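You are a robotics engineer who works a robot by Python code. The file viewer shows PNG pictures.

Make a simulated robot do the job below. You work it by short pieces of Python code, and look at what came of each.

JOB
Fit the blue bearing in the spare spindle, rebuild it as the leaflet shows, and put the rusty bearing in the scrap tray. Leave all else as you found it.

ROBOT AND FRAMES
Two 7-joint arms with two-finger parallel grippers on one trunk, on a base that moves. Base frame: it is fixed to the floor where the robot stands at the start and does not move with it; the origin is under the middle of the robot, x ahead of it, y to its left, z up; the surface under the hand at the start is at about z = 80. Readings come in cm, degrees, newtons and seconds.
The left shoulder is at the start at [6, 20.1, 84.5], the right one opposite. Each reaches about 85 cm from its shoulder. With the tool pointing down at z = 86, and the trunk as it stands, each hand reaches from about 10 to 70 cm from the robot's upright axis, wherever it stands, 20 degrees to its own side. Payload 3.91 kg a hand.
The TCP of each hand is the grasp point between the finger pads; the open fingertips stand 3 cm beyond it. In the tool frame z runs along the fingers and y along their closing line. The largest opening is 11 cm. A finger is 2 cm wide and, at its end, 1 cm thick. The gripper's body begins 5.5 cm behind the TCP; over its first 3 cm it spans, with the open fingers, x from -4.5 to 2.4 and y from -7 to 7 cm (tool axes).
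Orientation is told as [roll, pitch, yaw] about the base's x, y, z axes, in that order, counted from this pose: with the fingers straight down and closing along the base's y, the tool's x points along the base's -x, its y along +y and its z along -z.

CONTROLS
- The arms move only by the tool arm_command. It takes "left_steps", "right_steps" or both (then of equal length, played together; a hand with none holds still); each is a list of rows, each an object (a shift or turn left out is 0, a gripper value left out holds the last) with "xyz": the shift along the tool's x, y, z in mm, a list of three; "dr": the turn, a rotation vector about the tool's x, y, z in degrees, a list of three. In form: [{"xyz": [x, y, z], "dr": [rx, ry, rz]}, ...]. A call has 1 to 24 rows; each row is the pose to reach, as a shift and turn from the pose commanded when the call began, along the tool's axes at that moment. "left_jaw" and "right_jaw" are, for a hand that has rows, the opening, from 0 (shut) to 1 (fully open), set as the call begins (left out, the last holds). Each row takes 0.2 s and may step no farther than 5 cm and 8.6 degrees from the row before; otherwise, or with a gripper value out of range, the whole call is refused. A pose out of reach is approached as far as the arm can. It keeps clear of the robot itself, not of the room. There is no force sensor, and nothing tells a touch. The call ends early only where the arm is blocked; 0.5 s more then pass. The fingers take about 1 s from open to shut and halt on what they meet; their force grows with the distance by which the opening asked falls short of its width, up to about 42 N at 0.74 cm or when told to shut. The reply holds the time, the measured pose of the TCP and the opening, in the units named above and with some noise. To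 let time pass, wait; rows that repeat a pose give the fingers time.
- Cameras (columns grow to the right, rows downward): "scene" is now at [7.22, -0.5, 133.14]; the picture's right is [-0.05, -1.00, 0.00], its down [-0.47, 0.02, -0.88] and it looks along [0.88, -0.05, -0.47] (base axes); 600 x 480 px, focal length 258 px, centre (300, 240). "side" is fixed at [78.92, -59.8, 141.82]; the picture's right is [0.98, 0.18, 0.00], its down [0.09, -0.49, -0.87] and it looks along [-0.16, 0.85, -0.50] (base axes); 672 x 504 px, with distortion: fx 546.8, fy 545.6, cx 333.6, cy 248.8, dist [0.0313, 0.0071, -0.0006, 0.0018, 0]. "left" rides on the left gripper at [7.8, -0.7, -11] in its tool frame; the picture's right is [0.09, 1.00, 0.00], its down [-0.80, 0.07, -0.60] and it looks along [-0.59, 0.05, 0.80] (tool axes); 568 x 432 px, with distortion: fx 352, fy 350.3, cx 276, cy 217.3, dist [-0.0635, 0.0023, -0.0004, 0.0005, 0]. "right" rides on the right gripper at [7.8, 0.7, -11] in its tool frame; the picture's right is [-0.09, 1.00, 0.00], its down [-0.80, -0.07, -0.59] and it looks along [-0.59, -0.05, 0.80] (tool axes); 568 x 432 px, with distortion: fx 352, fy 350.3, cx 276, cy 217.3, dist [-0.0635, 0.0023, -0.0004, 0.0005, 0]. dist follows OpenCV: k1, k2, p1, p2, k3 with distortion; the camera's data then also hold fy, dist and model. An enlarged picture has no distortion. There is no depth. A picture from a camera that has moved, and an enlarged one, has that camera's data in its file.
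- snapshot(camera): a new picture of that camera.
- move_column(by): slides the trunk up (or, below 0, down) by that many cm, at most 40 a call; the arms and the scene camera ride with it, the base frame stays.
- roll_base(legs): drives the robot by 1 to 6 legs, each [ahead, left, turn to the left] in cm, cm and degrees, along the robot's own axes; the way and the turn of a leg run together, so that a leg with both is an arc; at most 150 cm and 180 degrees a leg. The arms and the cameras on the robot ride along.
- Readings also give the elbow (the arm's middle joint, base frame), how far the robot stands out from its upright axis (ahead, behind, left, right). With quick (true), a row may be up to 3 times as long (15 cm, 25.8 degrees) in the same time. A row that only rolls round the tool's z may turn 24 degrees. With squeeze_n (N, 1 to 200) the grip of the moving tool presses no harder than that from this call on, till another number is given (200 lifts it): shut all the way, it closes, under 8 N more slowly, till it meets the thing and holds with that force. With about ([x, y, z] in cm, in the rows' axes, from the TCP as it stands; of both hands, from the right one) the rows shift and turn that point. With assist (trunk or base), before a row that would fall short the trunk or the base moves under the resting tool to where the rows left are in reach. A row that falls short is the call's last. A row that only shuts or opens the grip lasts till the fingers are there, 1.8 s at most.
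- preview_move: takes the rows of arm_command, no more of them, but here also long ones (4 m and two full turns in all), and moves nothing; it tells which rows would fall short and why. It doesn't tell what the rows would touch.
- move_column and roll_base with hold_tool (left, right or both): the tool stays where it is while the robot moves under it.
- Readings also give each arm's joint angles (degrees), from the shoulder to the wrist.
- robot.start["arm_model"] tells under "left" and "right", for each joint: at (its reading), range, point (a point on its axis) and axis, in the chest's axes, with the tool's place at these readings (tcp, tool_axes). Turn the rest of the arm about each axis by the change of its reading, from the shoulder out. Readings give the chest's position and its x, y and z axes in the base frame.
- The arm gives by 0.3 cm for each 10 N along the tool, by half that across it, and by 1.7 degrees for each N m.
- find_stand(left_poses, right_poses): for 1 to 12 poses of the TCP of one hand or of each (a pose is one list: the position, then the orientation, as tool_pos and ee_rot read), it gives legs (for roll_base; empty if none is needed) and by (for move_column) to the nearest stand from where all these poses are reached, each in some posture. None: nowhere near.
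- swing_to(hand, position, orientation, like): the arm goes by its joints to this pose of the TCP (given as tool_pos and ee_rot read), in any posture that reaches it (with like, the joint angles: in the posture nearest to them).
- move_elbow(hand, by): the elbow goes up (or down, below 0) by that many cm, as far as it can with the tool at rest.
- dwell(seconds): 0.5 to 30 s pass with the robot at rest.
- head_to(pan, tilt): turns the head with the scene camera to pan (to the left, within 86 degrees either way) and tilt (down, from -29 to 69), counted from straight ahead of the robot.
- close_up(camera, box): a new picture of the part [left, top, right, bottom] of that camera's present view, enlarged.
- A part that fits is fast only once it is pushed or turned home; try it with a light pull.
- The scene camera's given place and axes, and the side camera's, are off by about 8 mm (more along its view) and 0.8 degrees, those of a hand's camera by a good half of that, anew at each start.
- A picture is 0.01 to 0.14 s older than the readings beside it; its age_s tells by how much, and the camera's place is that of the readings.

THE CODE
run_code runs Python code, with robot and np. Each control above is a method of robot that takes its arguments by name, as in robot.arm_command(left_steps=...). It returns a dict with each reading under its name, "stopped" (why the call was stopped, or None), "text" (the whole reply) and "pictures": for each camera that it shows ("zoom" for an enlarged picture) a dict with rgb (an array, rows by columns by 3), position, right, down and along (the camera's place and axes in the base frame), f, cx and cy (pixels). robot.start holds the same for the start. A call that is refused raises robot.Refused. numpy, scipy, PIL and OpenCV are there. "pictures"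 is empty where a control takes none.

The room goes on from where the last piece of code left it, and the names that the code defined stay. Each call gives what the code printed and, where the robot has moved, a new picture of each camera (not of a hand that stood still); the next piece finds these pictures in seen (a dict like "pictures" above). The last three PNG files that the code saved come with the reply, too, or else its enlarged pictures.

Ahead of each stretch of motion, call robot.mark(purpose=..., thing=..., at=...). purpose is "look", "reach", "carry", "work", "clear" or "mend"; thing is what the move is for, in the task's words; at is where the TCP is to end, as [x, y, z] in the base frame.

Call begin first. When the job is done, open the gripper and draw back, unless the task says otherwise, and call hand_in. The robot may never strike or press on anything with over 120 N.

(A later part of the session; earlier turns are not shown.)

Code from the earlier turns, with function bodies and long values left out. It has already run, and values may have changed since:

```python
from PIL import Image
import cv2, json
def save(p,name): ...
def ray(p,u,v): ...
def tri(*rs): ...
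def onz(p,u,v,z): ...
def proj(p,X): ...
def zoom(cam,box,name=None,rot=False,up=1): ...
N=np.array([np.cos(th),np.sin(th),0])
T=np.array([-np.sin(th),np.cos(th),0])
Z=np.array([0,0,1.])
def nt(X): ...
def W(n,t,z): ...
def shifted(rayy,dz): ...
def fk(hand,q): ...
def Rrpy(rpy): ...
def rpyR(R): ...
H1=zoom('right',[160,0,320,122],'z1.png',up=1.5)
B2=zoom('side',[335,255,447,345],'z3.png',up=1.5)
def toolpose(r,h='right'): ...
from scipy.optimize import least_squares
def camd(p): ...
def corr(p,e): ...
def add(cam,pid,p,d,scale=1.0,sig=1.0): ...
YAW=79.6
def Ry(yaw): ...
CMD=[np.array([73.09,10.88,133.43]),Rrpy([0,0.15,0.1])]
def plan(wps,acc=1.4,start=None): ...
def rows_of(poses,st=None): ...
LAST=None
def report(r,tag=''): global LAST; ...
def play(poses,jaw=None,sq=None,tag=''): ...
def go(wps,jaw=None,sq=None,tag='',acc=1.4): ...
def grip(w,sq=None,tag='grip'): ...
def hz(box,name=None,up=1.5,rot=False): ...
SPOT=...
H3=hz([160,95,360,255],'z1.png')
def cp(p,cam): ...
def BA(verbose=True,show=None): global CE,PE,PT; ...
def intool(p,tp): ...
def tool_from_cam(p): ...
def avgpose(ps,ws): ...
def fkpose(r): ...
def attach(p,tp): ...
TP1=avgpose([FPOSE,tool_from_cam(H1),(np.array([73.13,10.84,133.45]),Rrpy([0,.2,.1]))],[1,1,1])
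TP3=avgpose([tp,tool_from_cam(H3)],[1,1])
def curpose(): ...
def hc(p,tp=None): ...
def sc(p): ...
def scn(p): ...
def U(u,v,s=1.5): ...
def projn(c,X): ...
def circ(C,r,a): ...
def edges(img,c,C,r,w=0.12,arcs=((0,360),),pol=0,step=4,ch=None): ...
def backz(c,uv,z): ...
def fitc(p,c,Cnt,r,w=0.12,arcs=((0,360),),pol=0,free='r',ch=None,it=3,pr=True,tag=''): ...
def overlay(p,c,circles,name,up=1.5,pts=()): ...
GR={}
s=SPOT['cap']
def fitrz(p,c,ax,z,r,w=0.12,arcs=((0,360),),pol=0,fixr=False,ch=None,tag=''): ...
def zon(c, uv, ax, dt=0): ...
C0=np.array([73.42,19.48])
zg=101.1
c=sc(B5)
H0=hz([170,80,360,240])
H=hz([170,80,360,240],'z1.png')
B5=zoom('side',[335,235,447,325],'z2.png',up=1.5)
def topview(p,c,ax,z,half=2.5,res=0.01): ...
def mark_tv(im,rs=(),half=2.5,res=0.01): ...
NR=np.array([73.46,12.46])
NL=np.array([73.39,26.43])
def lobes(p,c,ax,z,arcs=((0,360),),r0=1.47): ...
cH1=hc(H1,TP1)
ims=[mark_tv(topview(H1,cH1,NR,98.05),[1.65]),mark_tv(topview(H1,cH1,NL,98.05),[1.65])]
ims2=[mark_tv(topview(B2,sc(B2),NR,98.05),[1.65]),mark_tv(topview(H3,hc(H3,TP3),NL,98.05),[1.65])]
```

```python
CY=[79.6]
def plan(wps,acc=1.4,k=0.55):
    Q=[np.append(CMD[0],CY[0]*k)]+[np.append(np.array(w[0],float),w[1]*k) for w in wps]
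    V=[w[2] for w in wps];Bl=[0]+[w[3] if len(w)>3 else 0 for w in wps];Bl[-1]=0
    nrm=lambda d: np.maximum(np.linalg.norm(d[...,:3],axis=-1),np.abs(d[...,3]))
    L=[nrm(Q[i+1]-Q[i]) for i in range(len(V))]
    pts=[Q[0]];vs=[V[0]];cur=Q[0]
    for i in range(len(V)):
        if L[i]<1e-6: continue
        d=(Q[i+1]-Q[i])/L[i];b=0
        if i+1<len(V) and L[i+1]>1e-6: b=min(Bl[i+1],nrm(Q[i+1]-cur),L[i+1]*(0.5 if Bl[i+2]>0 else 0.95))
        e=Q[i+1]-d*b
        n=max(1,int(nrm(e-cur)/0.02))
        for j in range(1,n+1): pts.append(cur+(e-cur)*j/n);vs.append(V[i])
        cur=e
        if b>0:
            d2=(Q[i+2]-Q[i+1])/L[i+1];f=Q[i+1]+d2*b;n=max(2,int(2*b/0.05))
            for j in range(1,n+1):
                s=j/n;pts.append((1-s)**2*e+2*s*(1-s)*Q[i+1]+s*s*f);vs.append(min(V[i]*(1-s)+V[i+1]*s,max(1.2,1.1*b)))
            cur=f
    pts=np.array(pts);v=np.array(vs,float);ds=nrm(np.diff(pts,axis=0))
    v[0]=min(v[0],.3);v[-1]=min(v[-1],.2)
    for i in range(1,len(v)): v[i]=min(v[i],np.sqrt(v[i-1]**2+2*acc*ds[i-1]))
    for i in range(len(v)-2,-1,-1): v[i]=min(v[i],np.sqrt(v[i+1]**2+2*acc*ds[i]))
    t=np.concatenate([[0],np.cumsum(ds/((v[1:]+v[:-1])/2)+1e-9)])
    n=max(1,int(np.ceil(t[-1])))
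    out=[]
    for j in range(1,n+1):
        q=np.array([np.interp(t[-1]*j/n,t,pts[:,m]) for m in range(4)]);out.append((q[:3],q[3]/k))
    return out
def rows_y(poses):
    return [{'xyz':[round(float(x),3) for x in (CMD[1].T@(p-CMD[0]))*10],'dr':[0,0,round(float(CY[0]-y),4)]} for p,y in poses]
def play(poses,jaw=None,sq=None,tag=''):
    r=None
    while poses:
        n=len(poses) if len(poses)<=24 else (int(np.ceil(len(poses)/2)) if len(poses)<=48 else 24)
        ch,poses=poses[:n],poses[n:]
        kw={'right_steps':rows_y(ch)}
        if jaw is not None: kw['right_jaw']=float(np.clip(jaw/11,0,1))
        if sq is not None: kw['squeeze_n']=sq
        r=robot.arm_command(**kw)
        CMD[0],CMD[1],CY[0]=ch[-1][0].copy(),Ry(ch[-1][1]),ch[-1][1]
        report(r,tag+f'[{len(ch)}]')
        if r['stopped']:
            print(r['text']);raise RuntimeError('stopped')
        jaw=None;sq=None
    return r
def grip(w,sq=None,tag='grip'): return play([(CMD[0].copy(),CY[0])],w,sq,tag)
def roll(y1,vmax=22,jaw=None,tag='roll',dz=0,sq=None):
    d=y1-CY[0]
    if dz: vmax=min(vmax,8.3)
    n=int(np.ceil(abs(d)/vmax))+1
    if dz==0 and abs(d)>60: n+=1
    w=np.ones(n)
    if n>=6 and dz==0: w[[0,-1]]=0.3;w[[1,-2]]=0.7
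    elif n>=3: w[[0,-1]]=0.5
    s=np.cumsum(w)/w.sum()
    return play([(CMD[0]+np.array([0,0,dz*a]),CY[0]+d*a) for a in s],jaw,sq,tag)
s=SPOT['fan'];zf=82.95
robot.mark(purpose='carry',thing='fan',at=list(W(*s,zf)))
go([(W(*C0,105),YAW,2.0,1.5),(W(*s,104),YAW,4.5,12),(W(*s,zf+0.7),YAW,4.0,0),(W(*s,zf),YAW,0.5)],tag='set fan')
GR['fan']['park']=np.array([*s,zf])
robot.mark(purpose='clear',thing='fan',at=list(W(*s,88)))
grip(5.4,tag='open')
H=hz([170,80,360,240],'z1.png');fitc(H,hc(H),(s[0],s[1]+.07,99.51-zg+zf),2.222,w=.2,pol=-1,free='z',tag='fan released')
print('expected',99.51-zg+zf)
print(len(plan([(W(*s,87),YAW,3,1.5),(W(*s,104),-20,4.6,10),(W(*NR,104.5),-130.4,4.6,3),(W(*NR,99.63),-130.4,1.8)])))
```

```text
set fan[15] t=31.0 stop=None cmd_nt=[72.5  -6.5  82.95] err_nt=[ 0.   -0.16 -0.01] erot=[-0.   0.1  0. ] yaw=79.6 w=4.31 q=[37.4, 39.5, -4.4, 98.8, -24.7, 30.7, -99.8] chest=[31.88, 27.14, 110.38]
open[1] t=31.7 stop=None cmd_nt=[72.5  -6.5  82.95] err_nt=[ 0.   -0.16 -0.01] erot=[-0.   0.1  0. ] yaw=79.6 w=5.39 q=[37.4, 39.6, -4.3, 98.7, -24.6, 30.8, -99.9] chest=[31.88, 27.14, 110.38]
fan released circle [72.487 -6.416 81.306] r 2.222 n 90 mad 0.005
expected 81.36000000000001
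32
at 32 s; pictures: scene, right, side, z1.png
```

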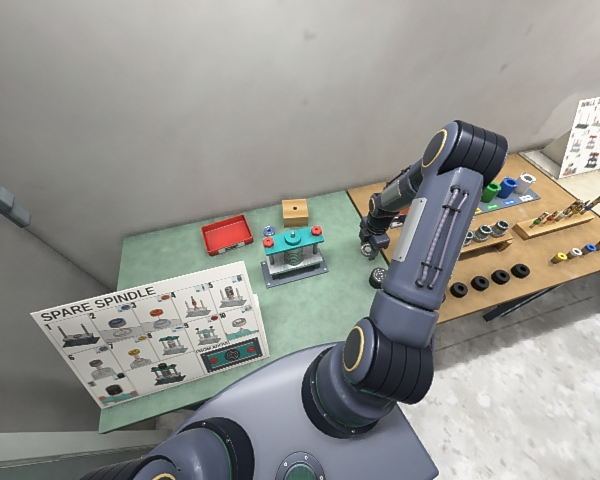

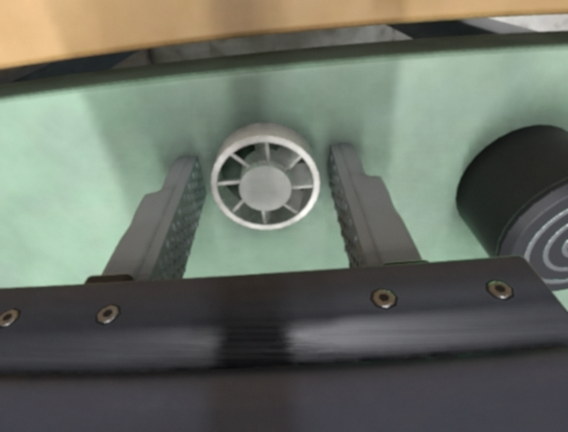

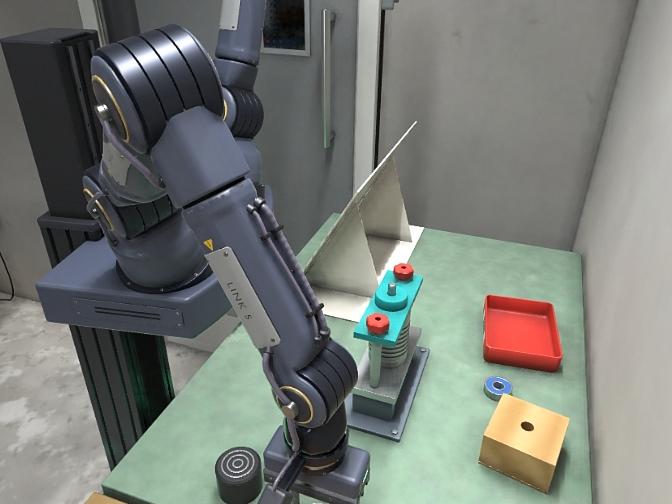

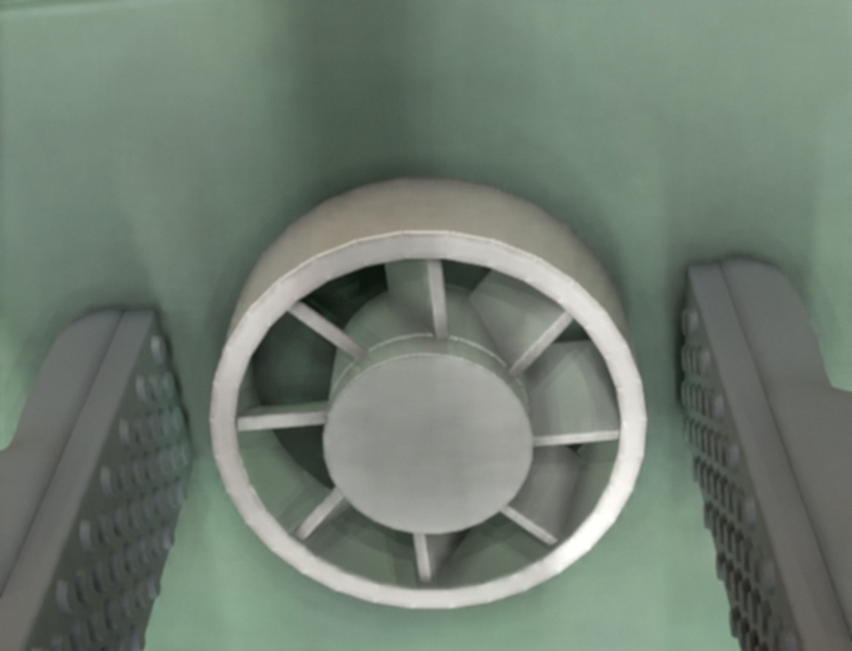

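```python
zn=99.65
robot.mark(purpose='reach',thing='right red nut',at=list(W(*NR,zn)))
wp=[(W(*s,86),YAW,3,1.0),(W(*s,104),10,4.6,10),(W(*NR,104),-70.4,4.6,2.5),(W(*NR,zn),-70.4,1.8)]
print(len(plan(wp)))
go(wp,jaw=5.0,tag='at nutR')
H=hz([190,90,340,225],'z1.png')
B5=zoom('side',[335,265,447,355],'z2.png',up=1.5)
lobes(H,hc(H),NR,97.9)
```

```text
25
at nutR[13] t=34.7 stop=None cmd_nt=[ 72.59  -4.67 103.43] err_nt=[-0.13 -0.03 -0.03] erot=[-0.26 -0.17  0.06] yaw=4.5 w=5.0 q=[16.5, 14.8, -16.1, 97.3, -15.4, 58.3, -29.1] chest=[31.85, 27.19, 110.38]
at nutR[12] t=37.4 stop=None cmd_nt=[73.46 12.46 99.65] err_nt=[ 0.16 -0.04  0.11] erot=[0.12 0.19 0.2 ] yaw=-70.2 w=5.0 q=[-9.9, 22.6, -20.7, 106.6, -15.6, 50.0, 71.2] chest=[31.81, 27.15, 110.38]
nut centre [73.402 12.621] r [1.498 0.092] lobe angle (nt) 0.3 mad 0.014 120
at 37 s; pictures: scene, right, side, z1.png, z2.png
```

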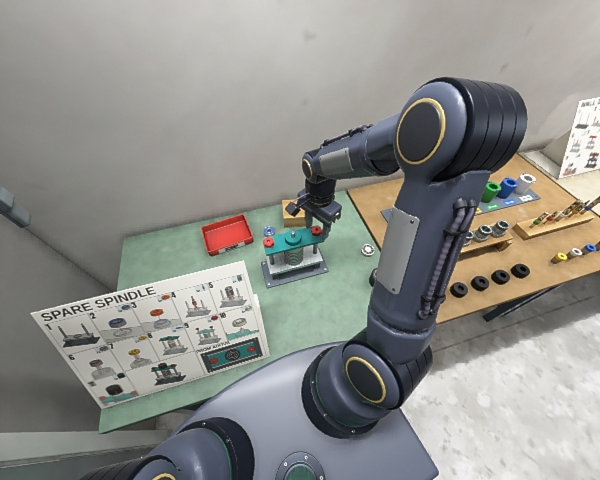

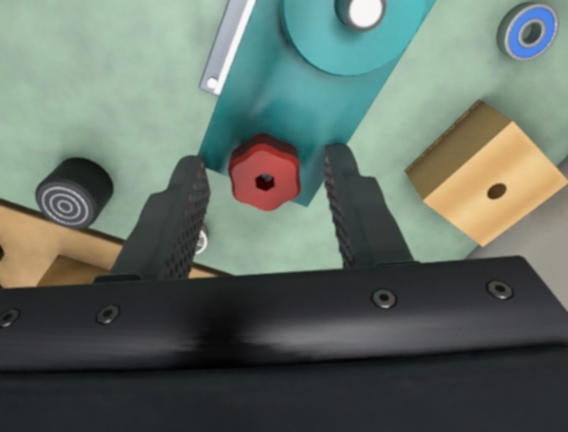

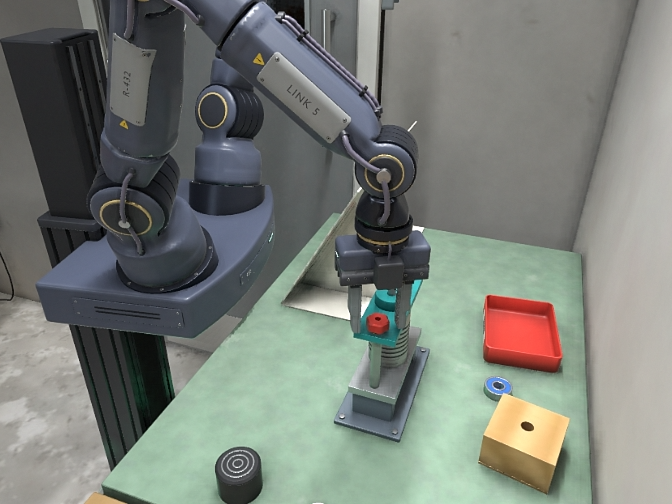

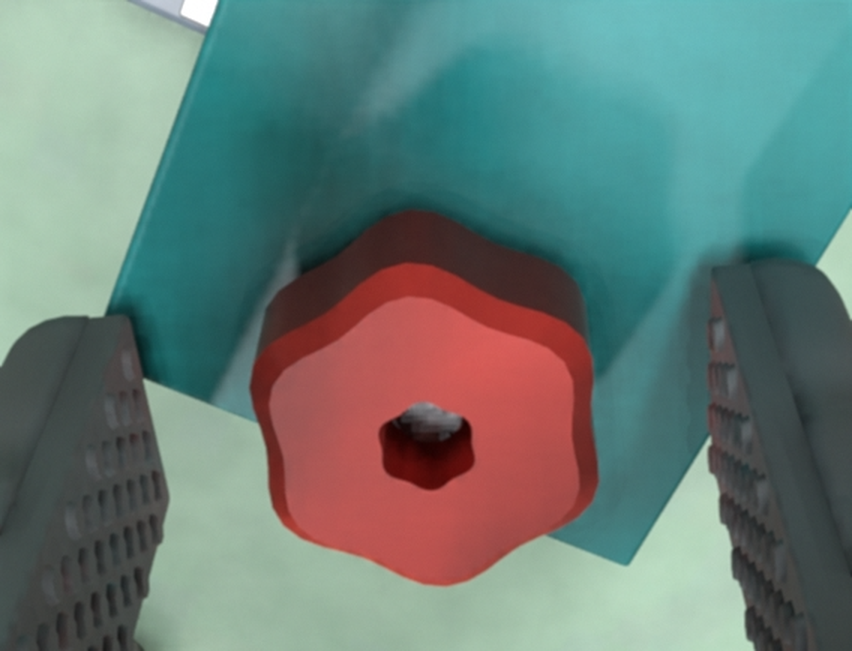

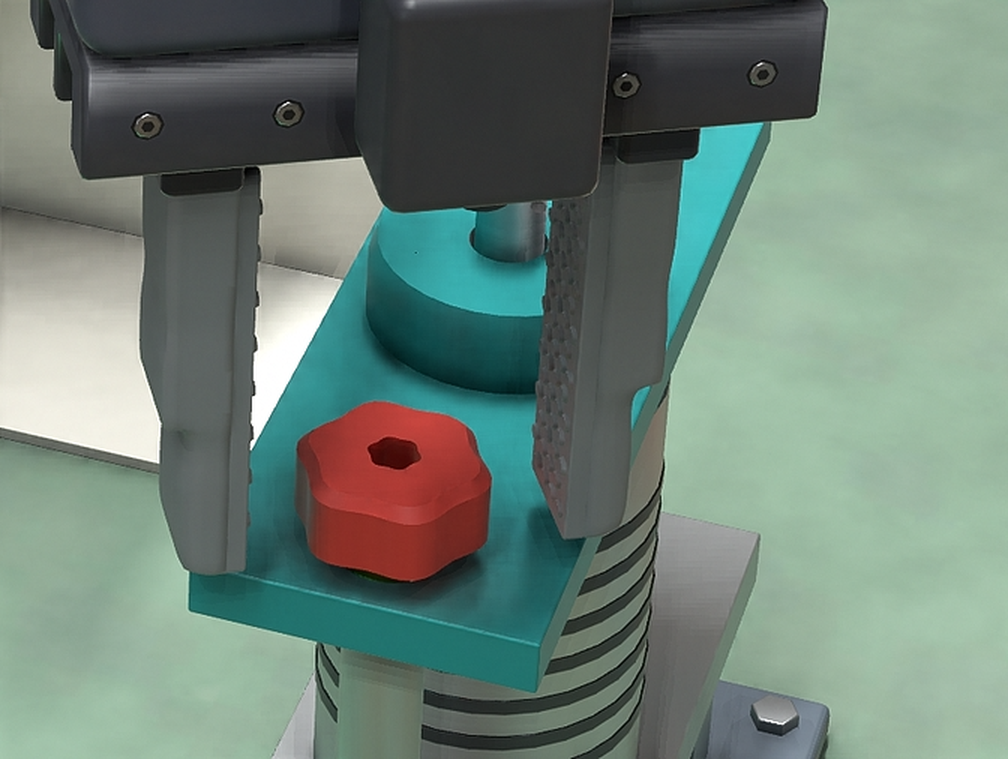

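```python
print(nt(onz(hc(H),*U(427,446),98.075)))
print(nt(tri(ray(hc(H),*U(427,446)),ray(sc(B5),*U(393,452)))[0]))
c=sc(B5)
p,R=curpose()
for X,uv in [((-1,-2.584,3),(245,572)),((-1,2.584,3),(564,538)),((1,2.584,3),(532,467))]:
    print(X,proj(c,p+R@np.array(X))*1.5,uv)
print(nt(tool_from_cam(H)[0]),nt(fkpose(LAST)[0]),nt(np.array(LAST['right_tool_pos'])))
```

```text
[73.403 12.629 98.075]
[73.417 12.575 97.981]
(-1, -2.584, 3) [244.299 572.268] (245, 572)
(-1, 2.584, 3) [563.805 540.547] (564, 538)
(1, 2.584, 3) [531.352 464.694] (532, 467)
[73.551 12.278 99.733] [73.421 12.529 99.899] [73.617 12.423 99.76 ]
at 37 s; pictures: none, as the robot has not moved
```

```python
NRc=np.array([73.42,12.58])
play([(W(*NRc,zn),CY[0]),(W(*NRc,zn),CY[0]),(W(*NRc,zn),CY[0]),(W(*NRc,zn),CY[0]),(W(*NRc,zn),CY[0]),(W(*NRc,zn),CY[0])],jaw=0,sq=35,tag='grip')
robot.mark(purpose='work',thing='right red nut',at=list(W(*NRc,zn)))
roll(49.6,vmax=16,tag='unscrew')
H=hz([190,90,340,225],'z1.png')
B5=zoom('side',[335,265,447,355],'z2.png',up=1.5)
lobes(H,hc(H),NRc,97.9)
```

```text
grip[6] t=38.7 stop=None cmd_nt=[73.42 12.58 99.65] err_nt=[ 0.05 -0.03  0.17] erot=[ 0.05 -0.09  0.1 ] yaw=-70.3 w=2.93 q=[-10.1, 22.5, -20.7, 107.0, -15.8, 49.5, 71.6] chest=[31.81, 27.17, 110.38]
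unscrew[10] t=41.1 stop=None cmd_nt=[73.42 12.58 99.65] err_nt=[ 0.   -0.15  0.26] erot=[0.14 0.04 0.4 ] yaw=50.0 w=2.93 q=[8.5, 21.5, 2.2, 106.7, -26.3, 52.6, -39.9] chest=[31.79, 27.12, 110.39]
nut centre [73.442 12.619] r [ 1.507 -0.09 ] lobe angle (nt) 0.2 mad 0.006 120
at 41 s; pictures: scene, right, side, z1.png, z2.png
```

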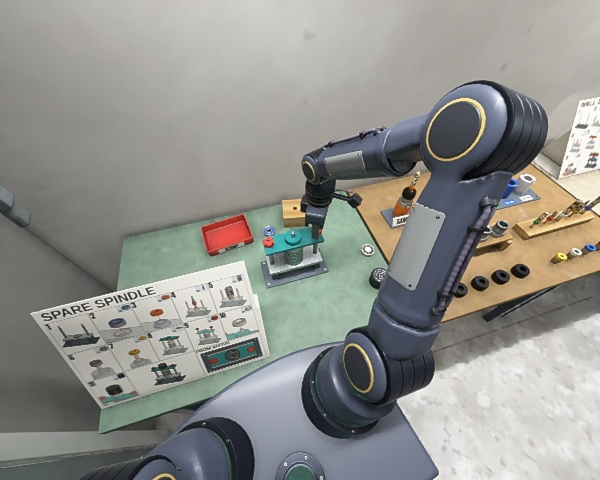

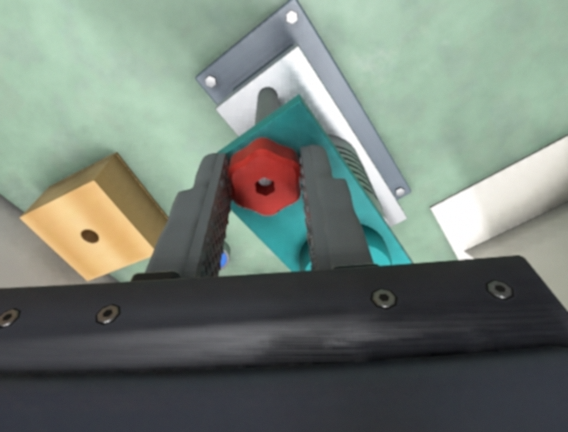

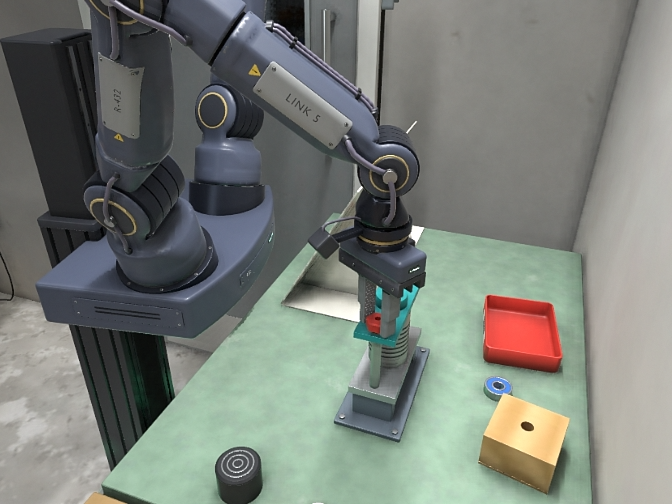

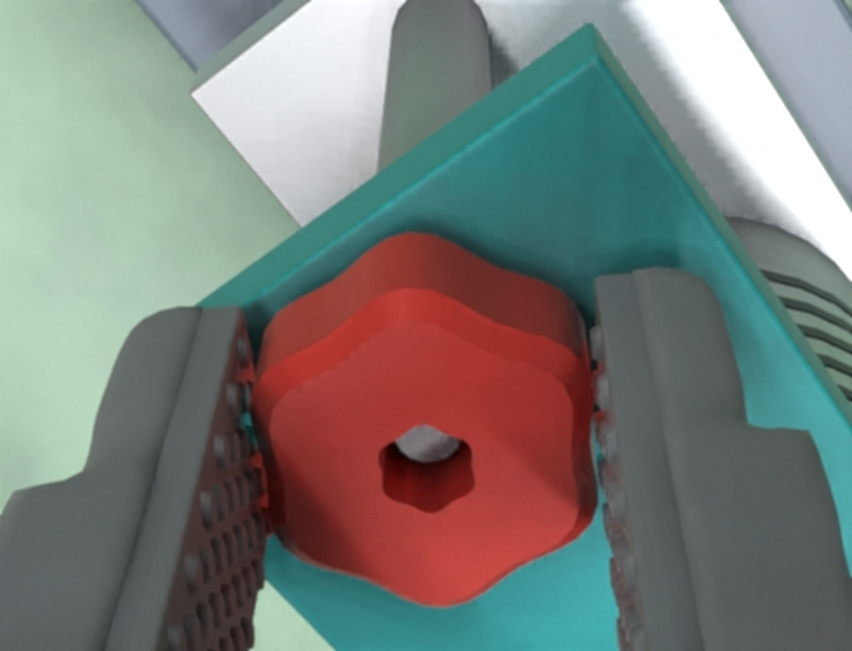

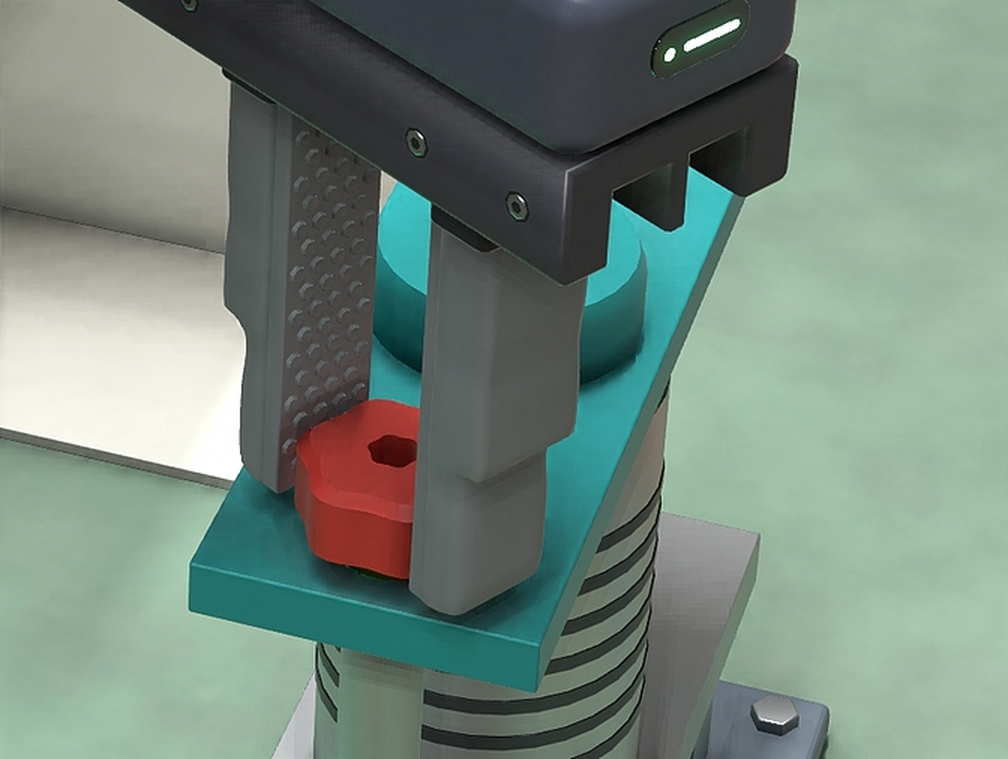

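```python
SB=[350,290,410,335]
roll(169.6,vmax=20,tag='unscrew')
H=hz([190,90,340,225],'z1.png')
B6=zoom('side',[335,265,447,355],'z2.png',up=1.5)
lobes(H,hc(H),NRc,97.9)
def holez(p,ax,z0):
    c=sc(p);uv=projn(c,W(*ax,z0))[0];im=p['rgb'].astype(float)
    R=int(0.62*p['f']/75);u0,v0=int(uv[0]),int(uv[1])
    sub=im[v0-R:v0+R,u0-R:u0+R,0];thr=(np.percentile(sub,5)+np.percentile(sub,70))/2
    m=(sub<thr).astype(np.uint8);n,lab,st,cen=cv2.connectedComponentsWithStats(m)
    k=1+np.argmin([np.hypot(*(cen[i]-R))+1000*(st[i,4]<30) for i in range(1,n)])
    return zon(c,cen[k]+[u0-R,v0-R],ax),st[k,4]
for b in (B2,B5,B6): print(holez(b,(73.43,12.46),98.1))
```

```text
unscrew[8] t=43.0 stop=None cmd_nt=[73.42 12.58 99.65] err_nt=[ 0.11 -0.09  0.12] erot=[-0.1 -0.3  0.1] yaw=169.7 w=2.93 q=[25.1, 22.8, 23.2, 106.8, -35.7, 56.0, -151.8] chest=[31.81, 27.13, 110.38]
nut centre [73.408 12.534] r [1.509 0.08 ] lobe angle (nt) 0.3 mad 0.029 110
(array([73.453, 12.46 , 98.054]), np.int32(559))
(array([73.635, 12.46 , 98.148]), np.int32(912))
(array([73.684, 12.46 , 98.025]), np.int32(688))
at 43 s; pictures: scene, right, side, z1.png, z2.png
```

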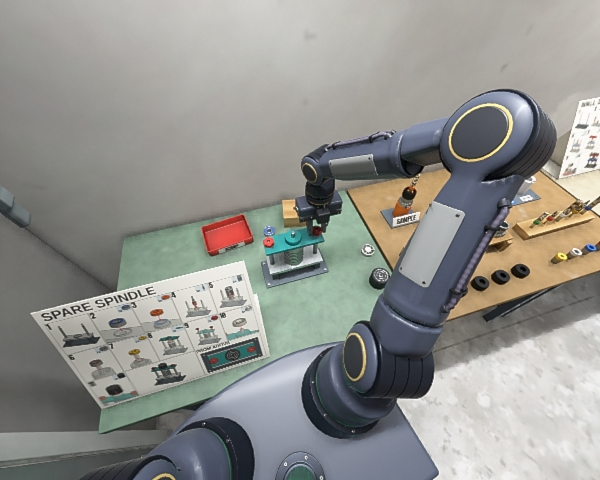

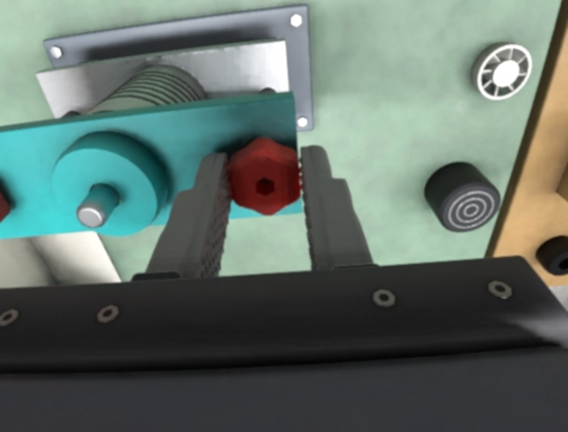

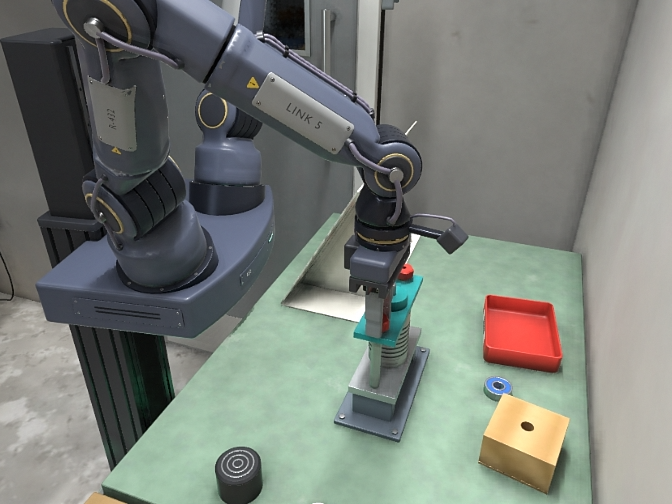

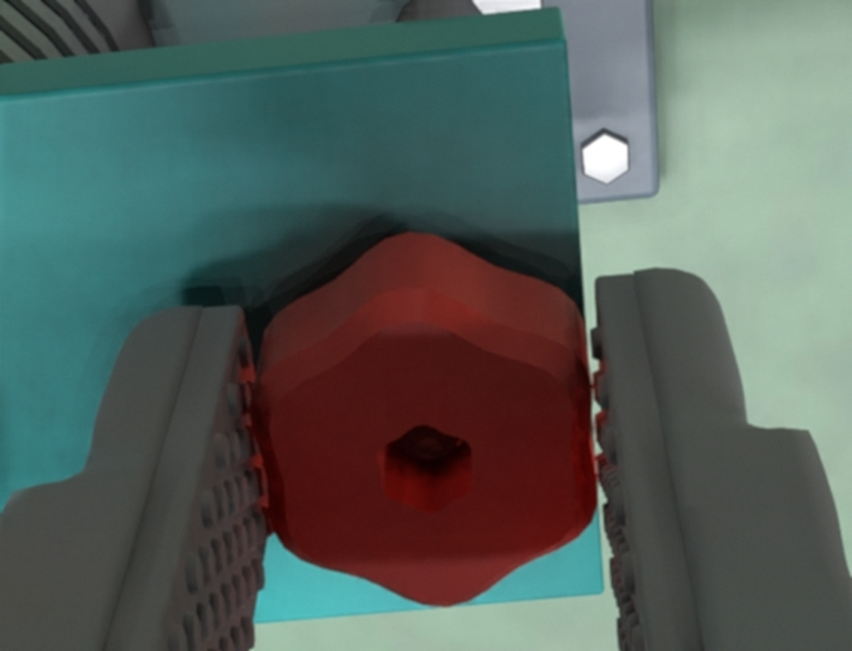

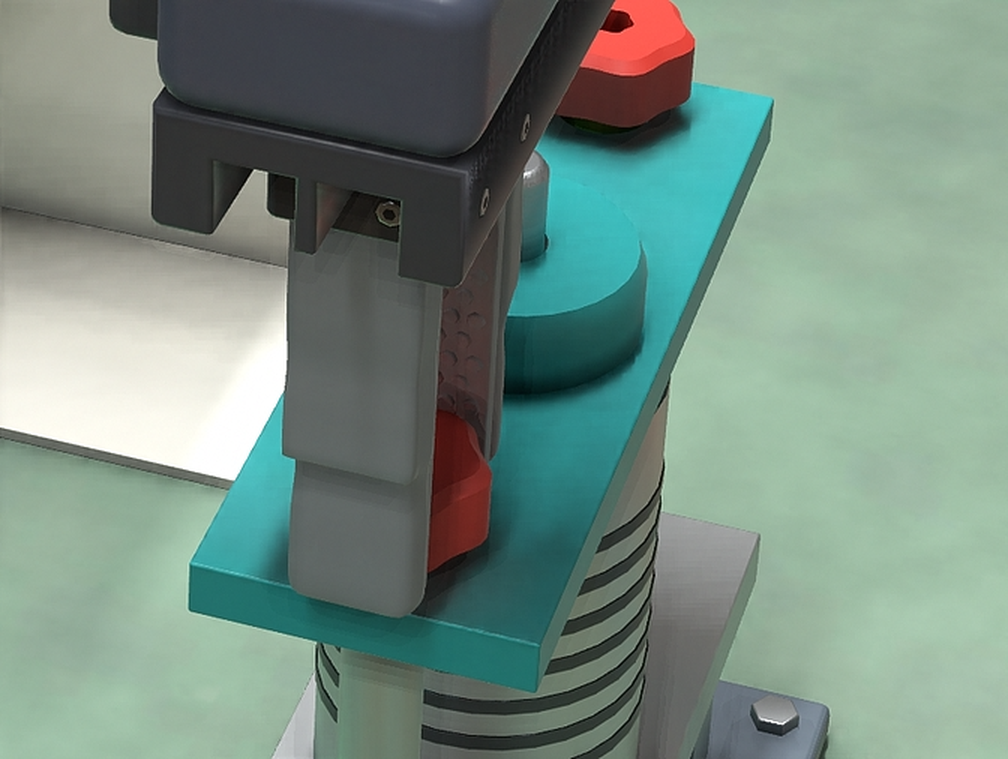

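```python
def sidecrop(p,X,half=50,up=5):
    c=sc(p);uv=projn(c,W(*X))[0]
    M=np.array([[1/up,0,uv[0]-half*0.6],[0,1/up,uv[1]-half]])
    return cv2.warpAffine(p['rgb'],M,(int(1.2*half*up),int(2*half*up)),flags=cv2.INTER_CUBIC|cv2.WARP_INVERSE_MAP)
X=(74.5,12.0,97.3)
ims=[sidecrop(b,X,half=55) for b in (B2,B5,B6)]
im=np.hstack(ims)
for y in range(0,im.shape[0],50): im[y,::6]=(255,255,255)
Image.fromarray(im).save('z1.png')
a=zoom('scene',[175,305,235,355],'z2.png',up=1.5)
a=zoom('scene',[200,275,260,325],'z3.png',up=1.5)
```

```text
at 43 s; pictures: z1.png, z2.png, z3.png
```

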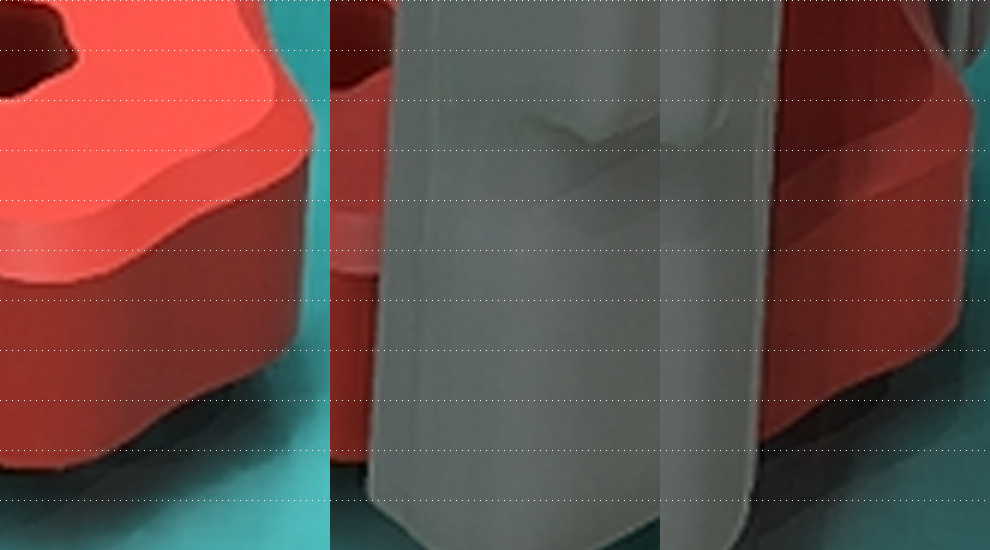

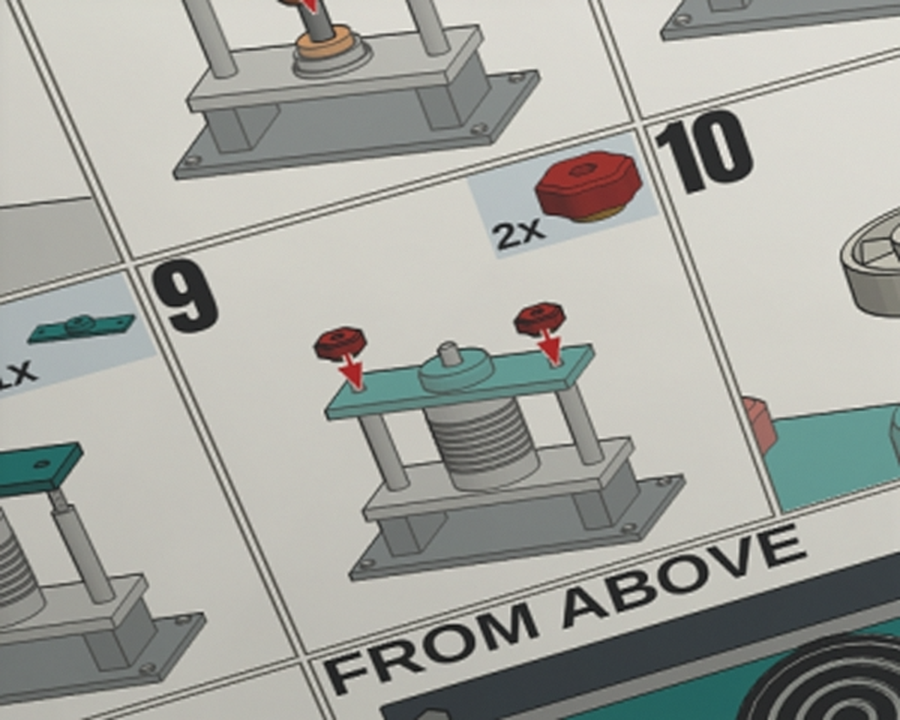

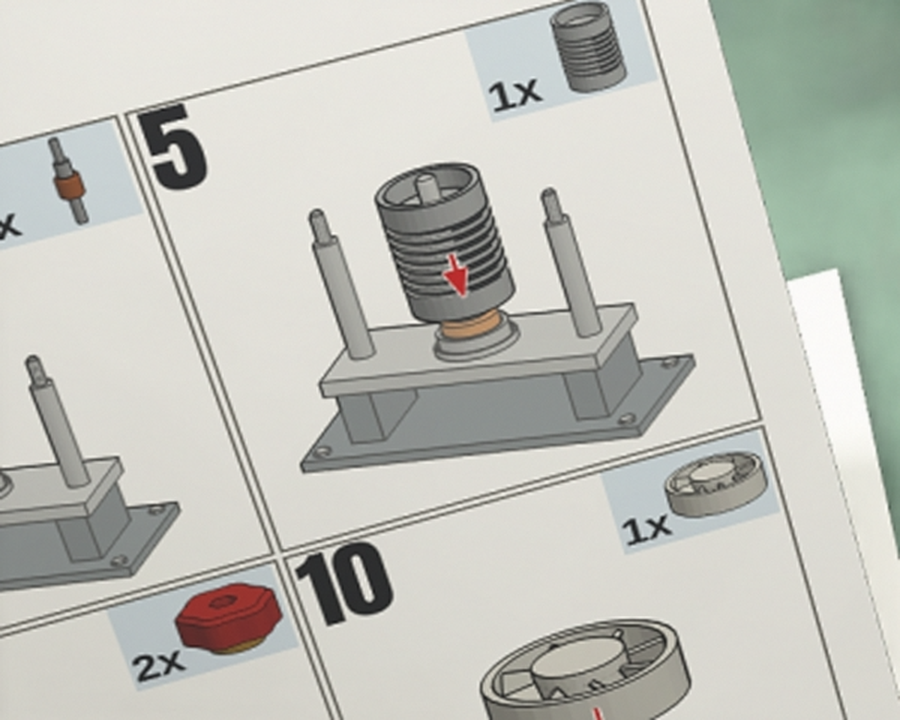

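```python
TURN={'nutR':240}
def stroke_rows(y1,vmax=22):
    d=y1-CY[0];n=int(np.ceil(abs(d)/vmax))+2
    w=np.ones(n);w[[0,-1]]=0.3;w[[1,-2]]=0.7
    return list(CY[0]+d*np.cumsum(w)/w.sum())
def unscrew(name,ax,zg,y0=-130.4,y1=169.6,bias=0.3,regrip=True):
    if regrip:
        grip(4.3,tag='open')
        ys=stroke_rows(y0);p=CMD[0].copy()
        play([(p,y) for y in ys[:-1]]+[(W(*ax,zg),ys[-1])],tag='back')
        grip(0,sq=35)
    p=W(*ax,zg+bias);ys=stroke_rows(y1);y00=CY[0]
    play([(p,y) for y in ys],tag='unscrew')
    TURN[name]+=y1-y00
    print('turned',TURN[name],'expected rise',TURN[name]/360*0.125)
unscrew('nutR',NRc,zn+0.08)
B7=zoom('side',[335,265,447,355],'z2.png',up=1.5)
H=hz([190,90,340,225],'z3.png')
def cmpside(bs,X,name='z1.png'):
    im=np.hstack([sidecrop(b,X,half=55) for b in bs])
    for y in range(0,im.shape[0],36): im[y,::6]=(255,255,255)   # 36 px = 0.2 cm
    Image.fromarray(im).save(name)
cmpside((B2,B6,B7),X)
```

```text
open[1] t=43.7 stop=None cmd_nt=[73.42 12.58 99.65] err_nt=[ 0.07 -0.15 -0.03] erot=[-0.   0.2  0.2] yaw=169.8 w=4.25 q=[25.3, 23.1, 23.2, 106.7, -35.5, 56.2, -152.2] chest=[31.8, 27.13, 110.38]
back[16] t=47.3 stop=None cmd_nt=[73.42 12.58 99.73] err_nt=[-0.08 -0.11  0.28] erot=[ 0.07 -0.27 -0.2 ] yaw=-130.6 w=4.25 q=[-20.8, 24.3, -34.2, 107.1, -8.3, 48.5, 125.4] chest=[31.8, 27.15, 110.33]
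grip[1] t=48.6 stop=None cmd_nt=[73.42 12.58 99.73] err_nt=[ 0.06 -0.05  0.25] erot=[-0.06 -0.31  0.1 ] yaw=-130.3 w=3.08 q=[-20.6, 24.4, -34.1, 106.9, -8.3, 48.8, 125.0] chest=[31.78, 27.14, 110.33]
unscrew[16] t=52.2 stop=None cmd_nt=[ 73.42  12.58 100.03] err_nt=[ 0.14 -0.06 -0.08] erot=[-0.3  0.2 -0.1] yaw=169.5 w=3.08 q=[24.2, 22.6, 22.3, 106.5, -34.9, 56.7, -152.2] chest=[31.79, 27.12, 110.33]
turned 540.0 expected rise 0.1875
at 52 s; pictures: scene, side, z2.png, z3.png, z1.png
```

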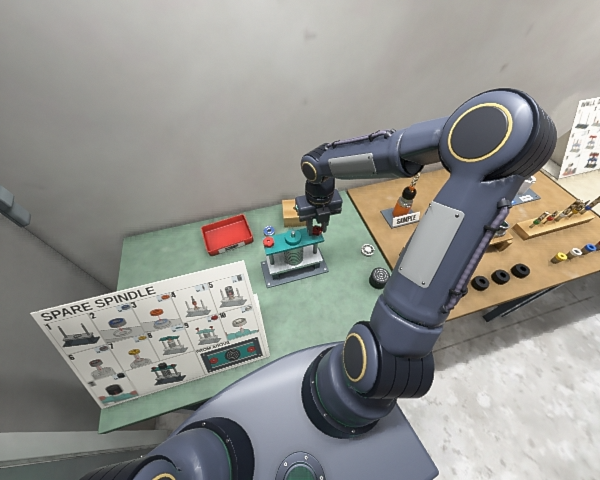

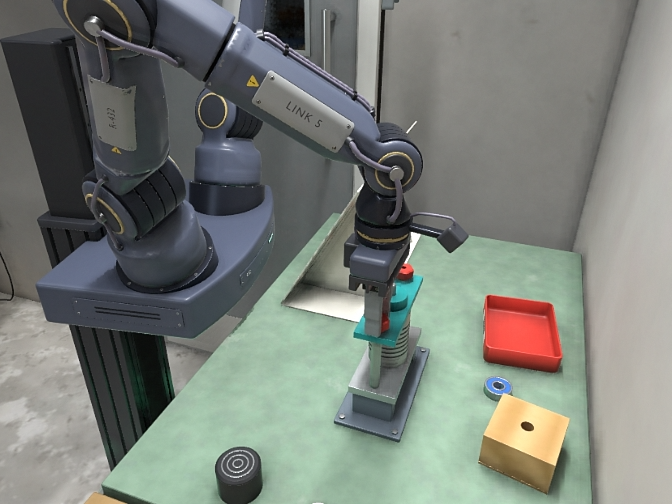

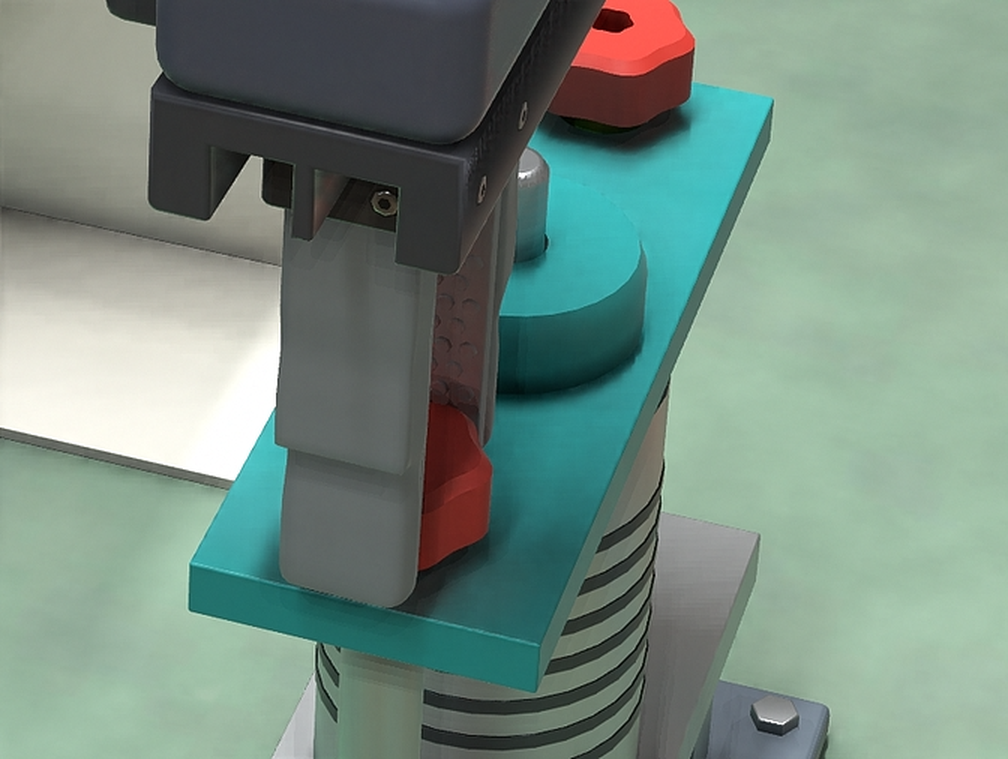

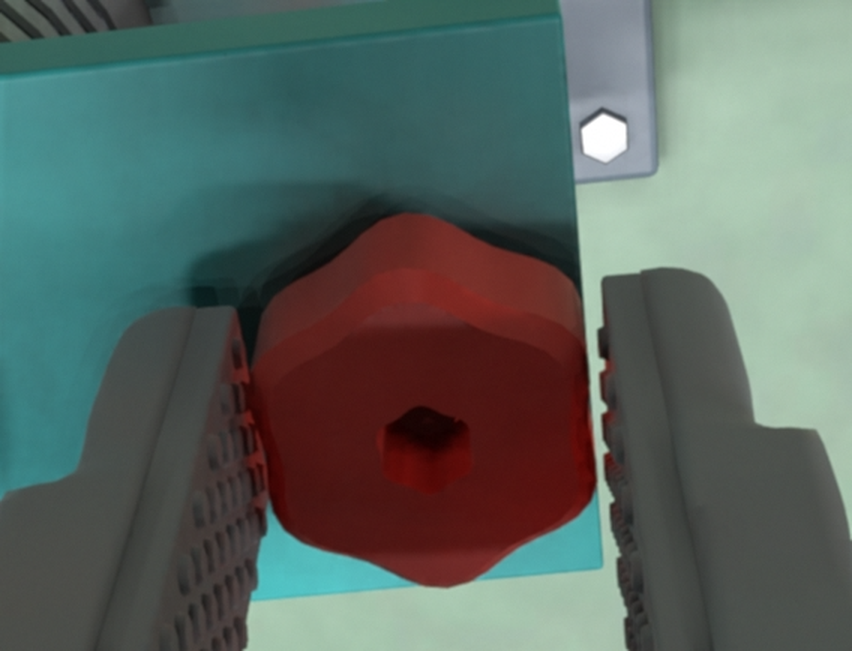

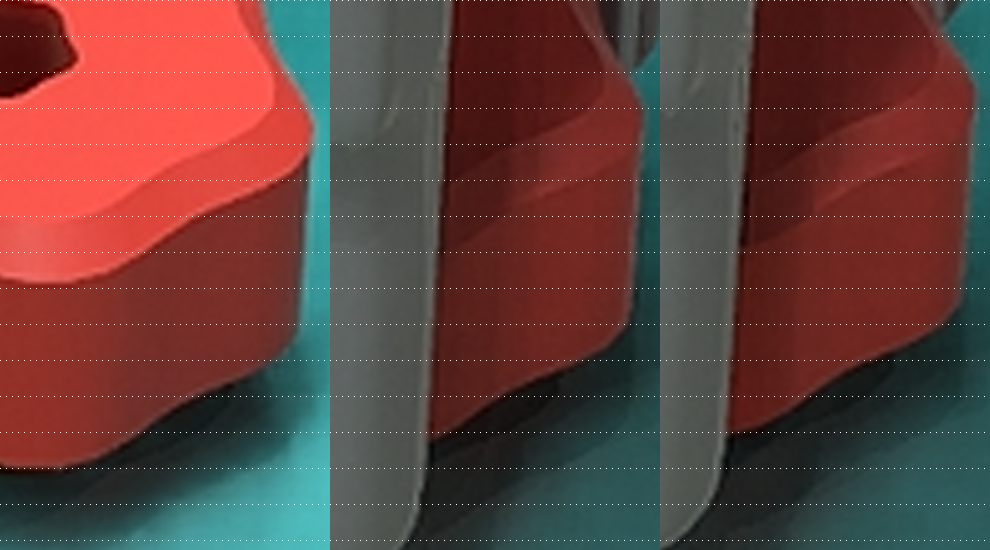

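```python
def unscrew(name,ax,zg,y0=-130.4,y1=169.6,bias=0.3,pull=0.4,regrip=True):
    if regrip:
        grip(4.3,tag='open')
        ys=stroke_rows(y0);p=W(*ax,zg)
        play([(p,CY[0]-2)]+[(p,y) for y in ys[1:]] if False else [(p,y) for y in ys],tag='back')
        grip(0,sq=35)
    p=W(*ax,zg+bias);ys=stroke_rows(y1);y00=CY[0]
    play([(p,y) for y in ys[:-1]]+[(p+Z*pull,ys[-1])],tag='unscrew')
    TURN[name]+=y1-y00
    print('turned',TURN[name],'expected rise',TURN[name]/360*0.125)
unscrew('nutR',NRc,zn+0.05)
B8=zoom('side',[335,265,447,355],'z2.png',up=1.5)
cmpside((B2,B7,B8),X)
```

```text
open[1] t=52.9 stop=None cmd_nt=[ 73.42  12.58 100.03] err_nt=[ 0.17 -0.05 -0.05] erot=[ 0.2  0.1 -0.1] yaw=169.5 w=4.24 q=[24.5, 22.4, 22.5, 106.5, -34.5, 56.5, -152.7] chest=[31.8, 27.13, 110.33]
back[16] t=56.5 stop=None cmd_nt=[73.42 12.58 99.7 ] err_nt=[-0.04 -0.09  0.08] erot=[ 0.15  0.26 -0.1 ] yaw=-130.5 w=4.24 q=[-20.8, 24.8, -34.7, 106.7, -7.5, 49.0, 124.6] chest=[31.81, 27.16, 110.38]
grip[1] t=57.5 stop=None cmd_nt=[73.42 12.58 99.7 ] err_nt=[ 0.03 -0.23  0.  ] erot=[-0.06 -0.31 -0.2 ] yaw=-130.6 w=3.01 q=[-21.2, 24.6, -35.0, 107.2, -7.9, 48.2, 125.0] chest=[31.84, 27.12, 110.38]
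unscrew[16] t=61.1 stop=None cmd_nt=[ 73.42  12.58 100.4 ] err_nt=[ 0.04 -0.05 -0.56] erot=[0.1 0.1 0.3] yaw=169.9 w=3.0 q=[24.3, 22.3, 22.0, 107.0, -34.6, 56.0, -152.9] chest=[31.95, 27.28, 110.31]
turned 840.0 expected rise 0.2916666666666667
at 61 s; pictures: scene, side, z2.png, z1.png
```

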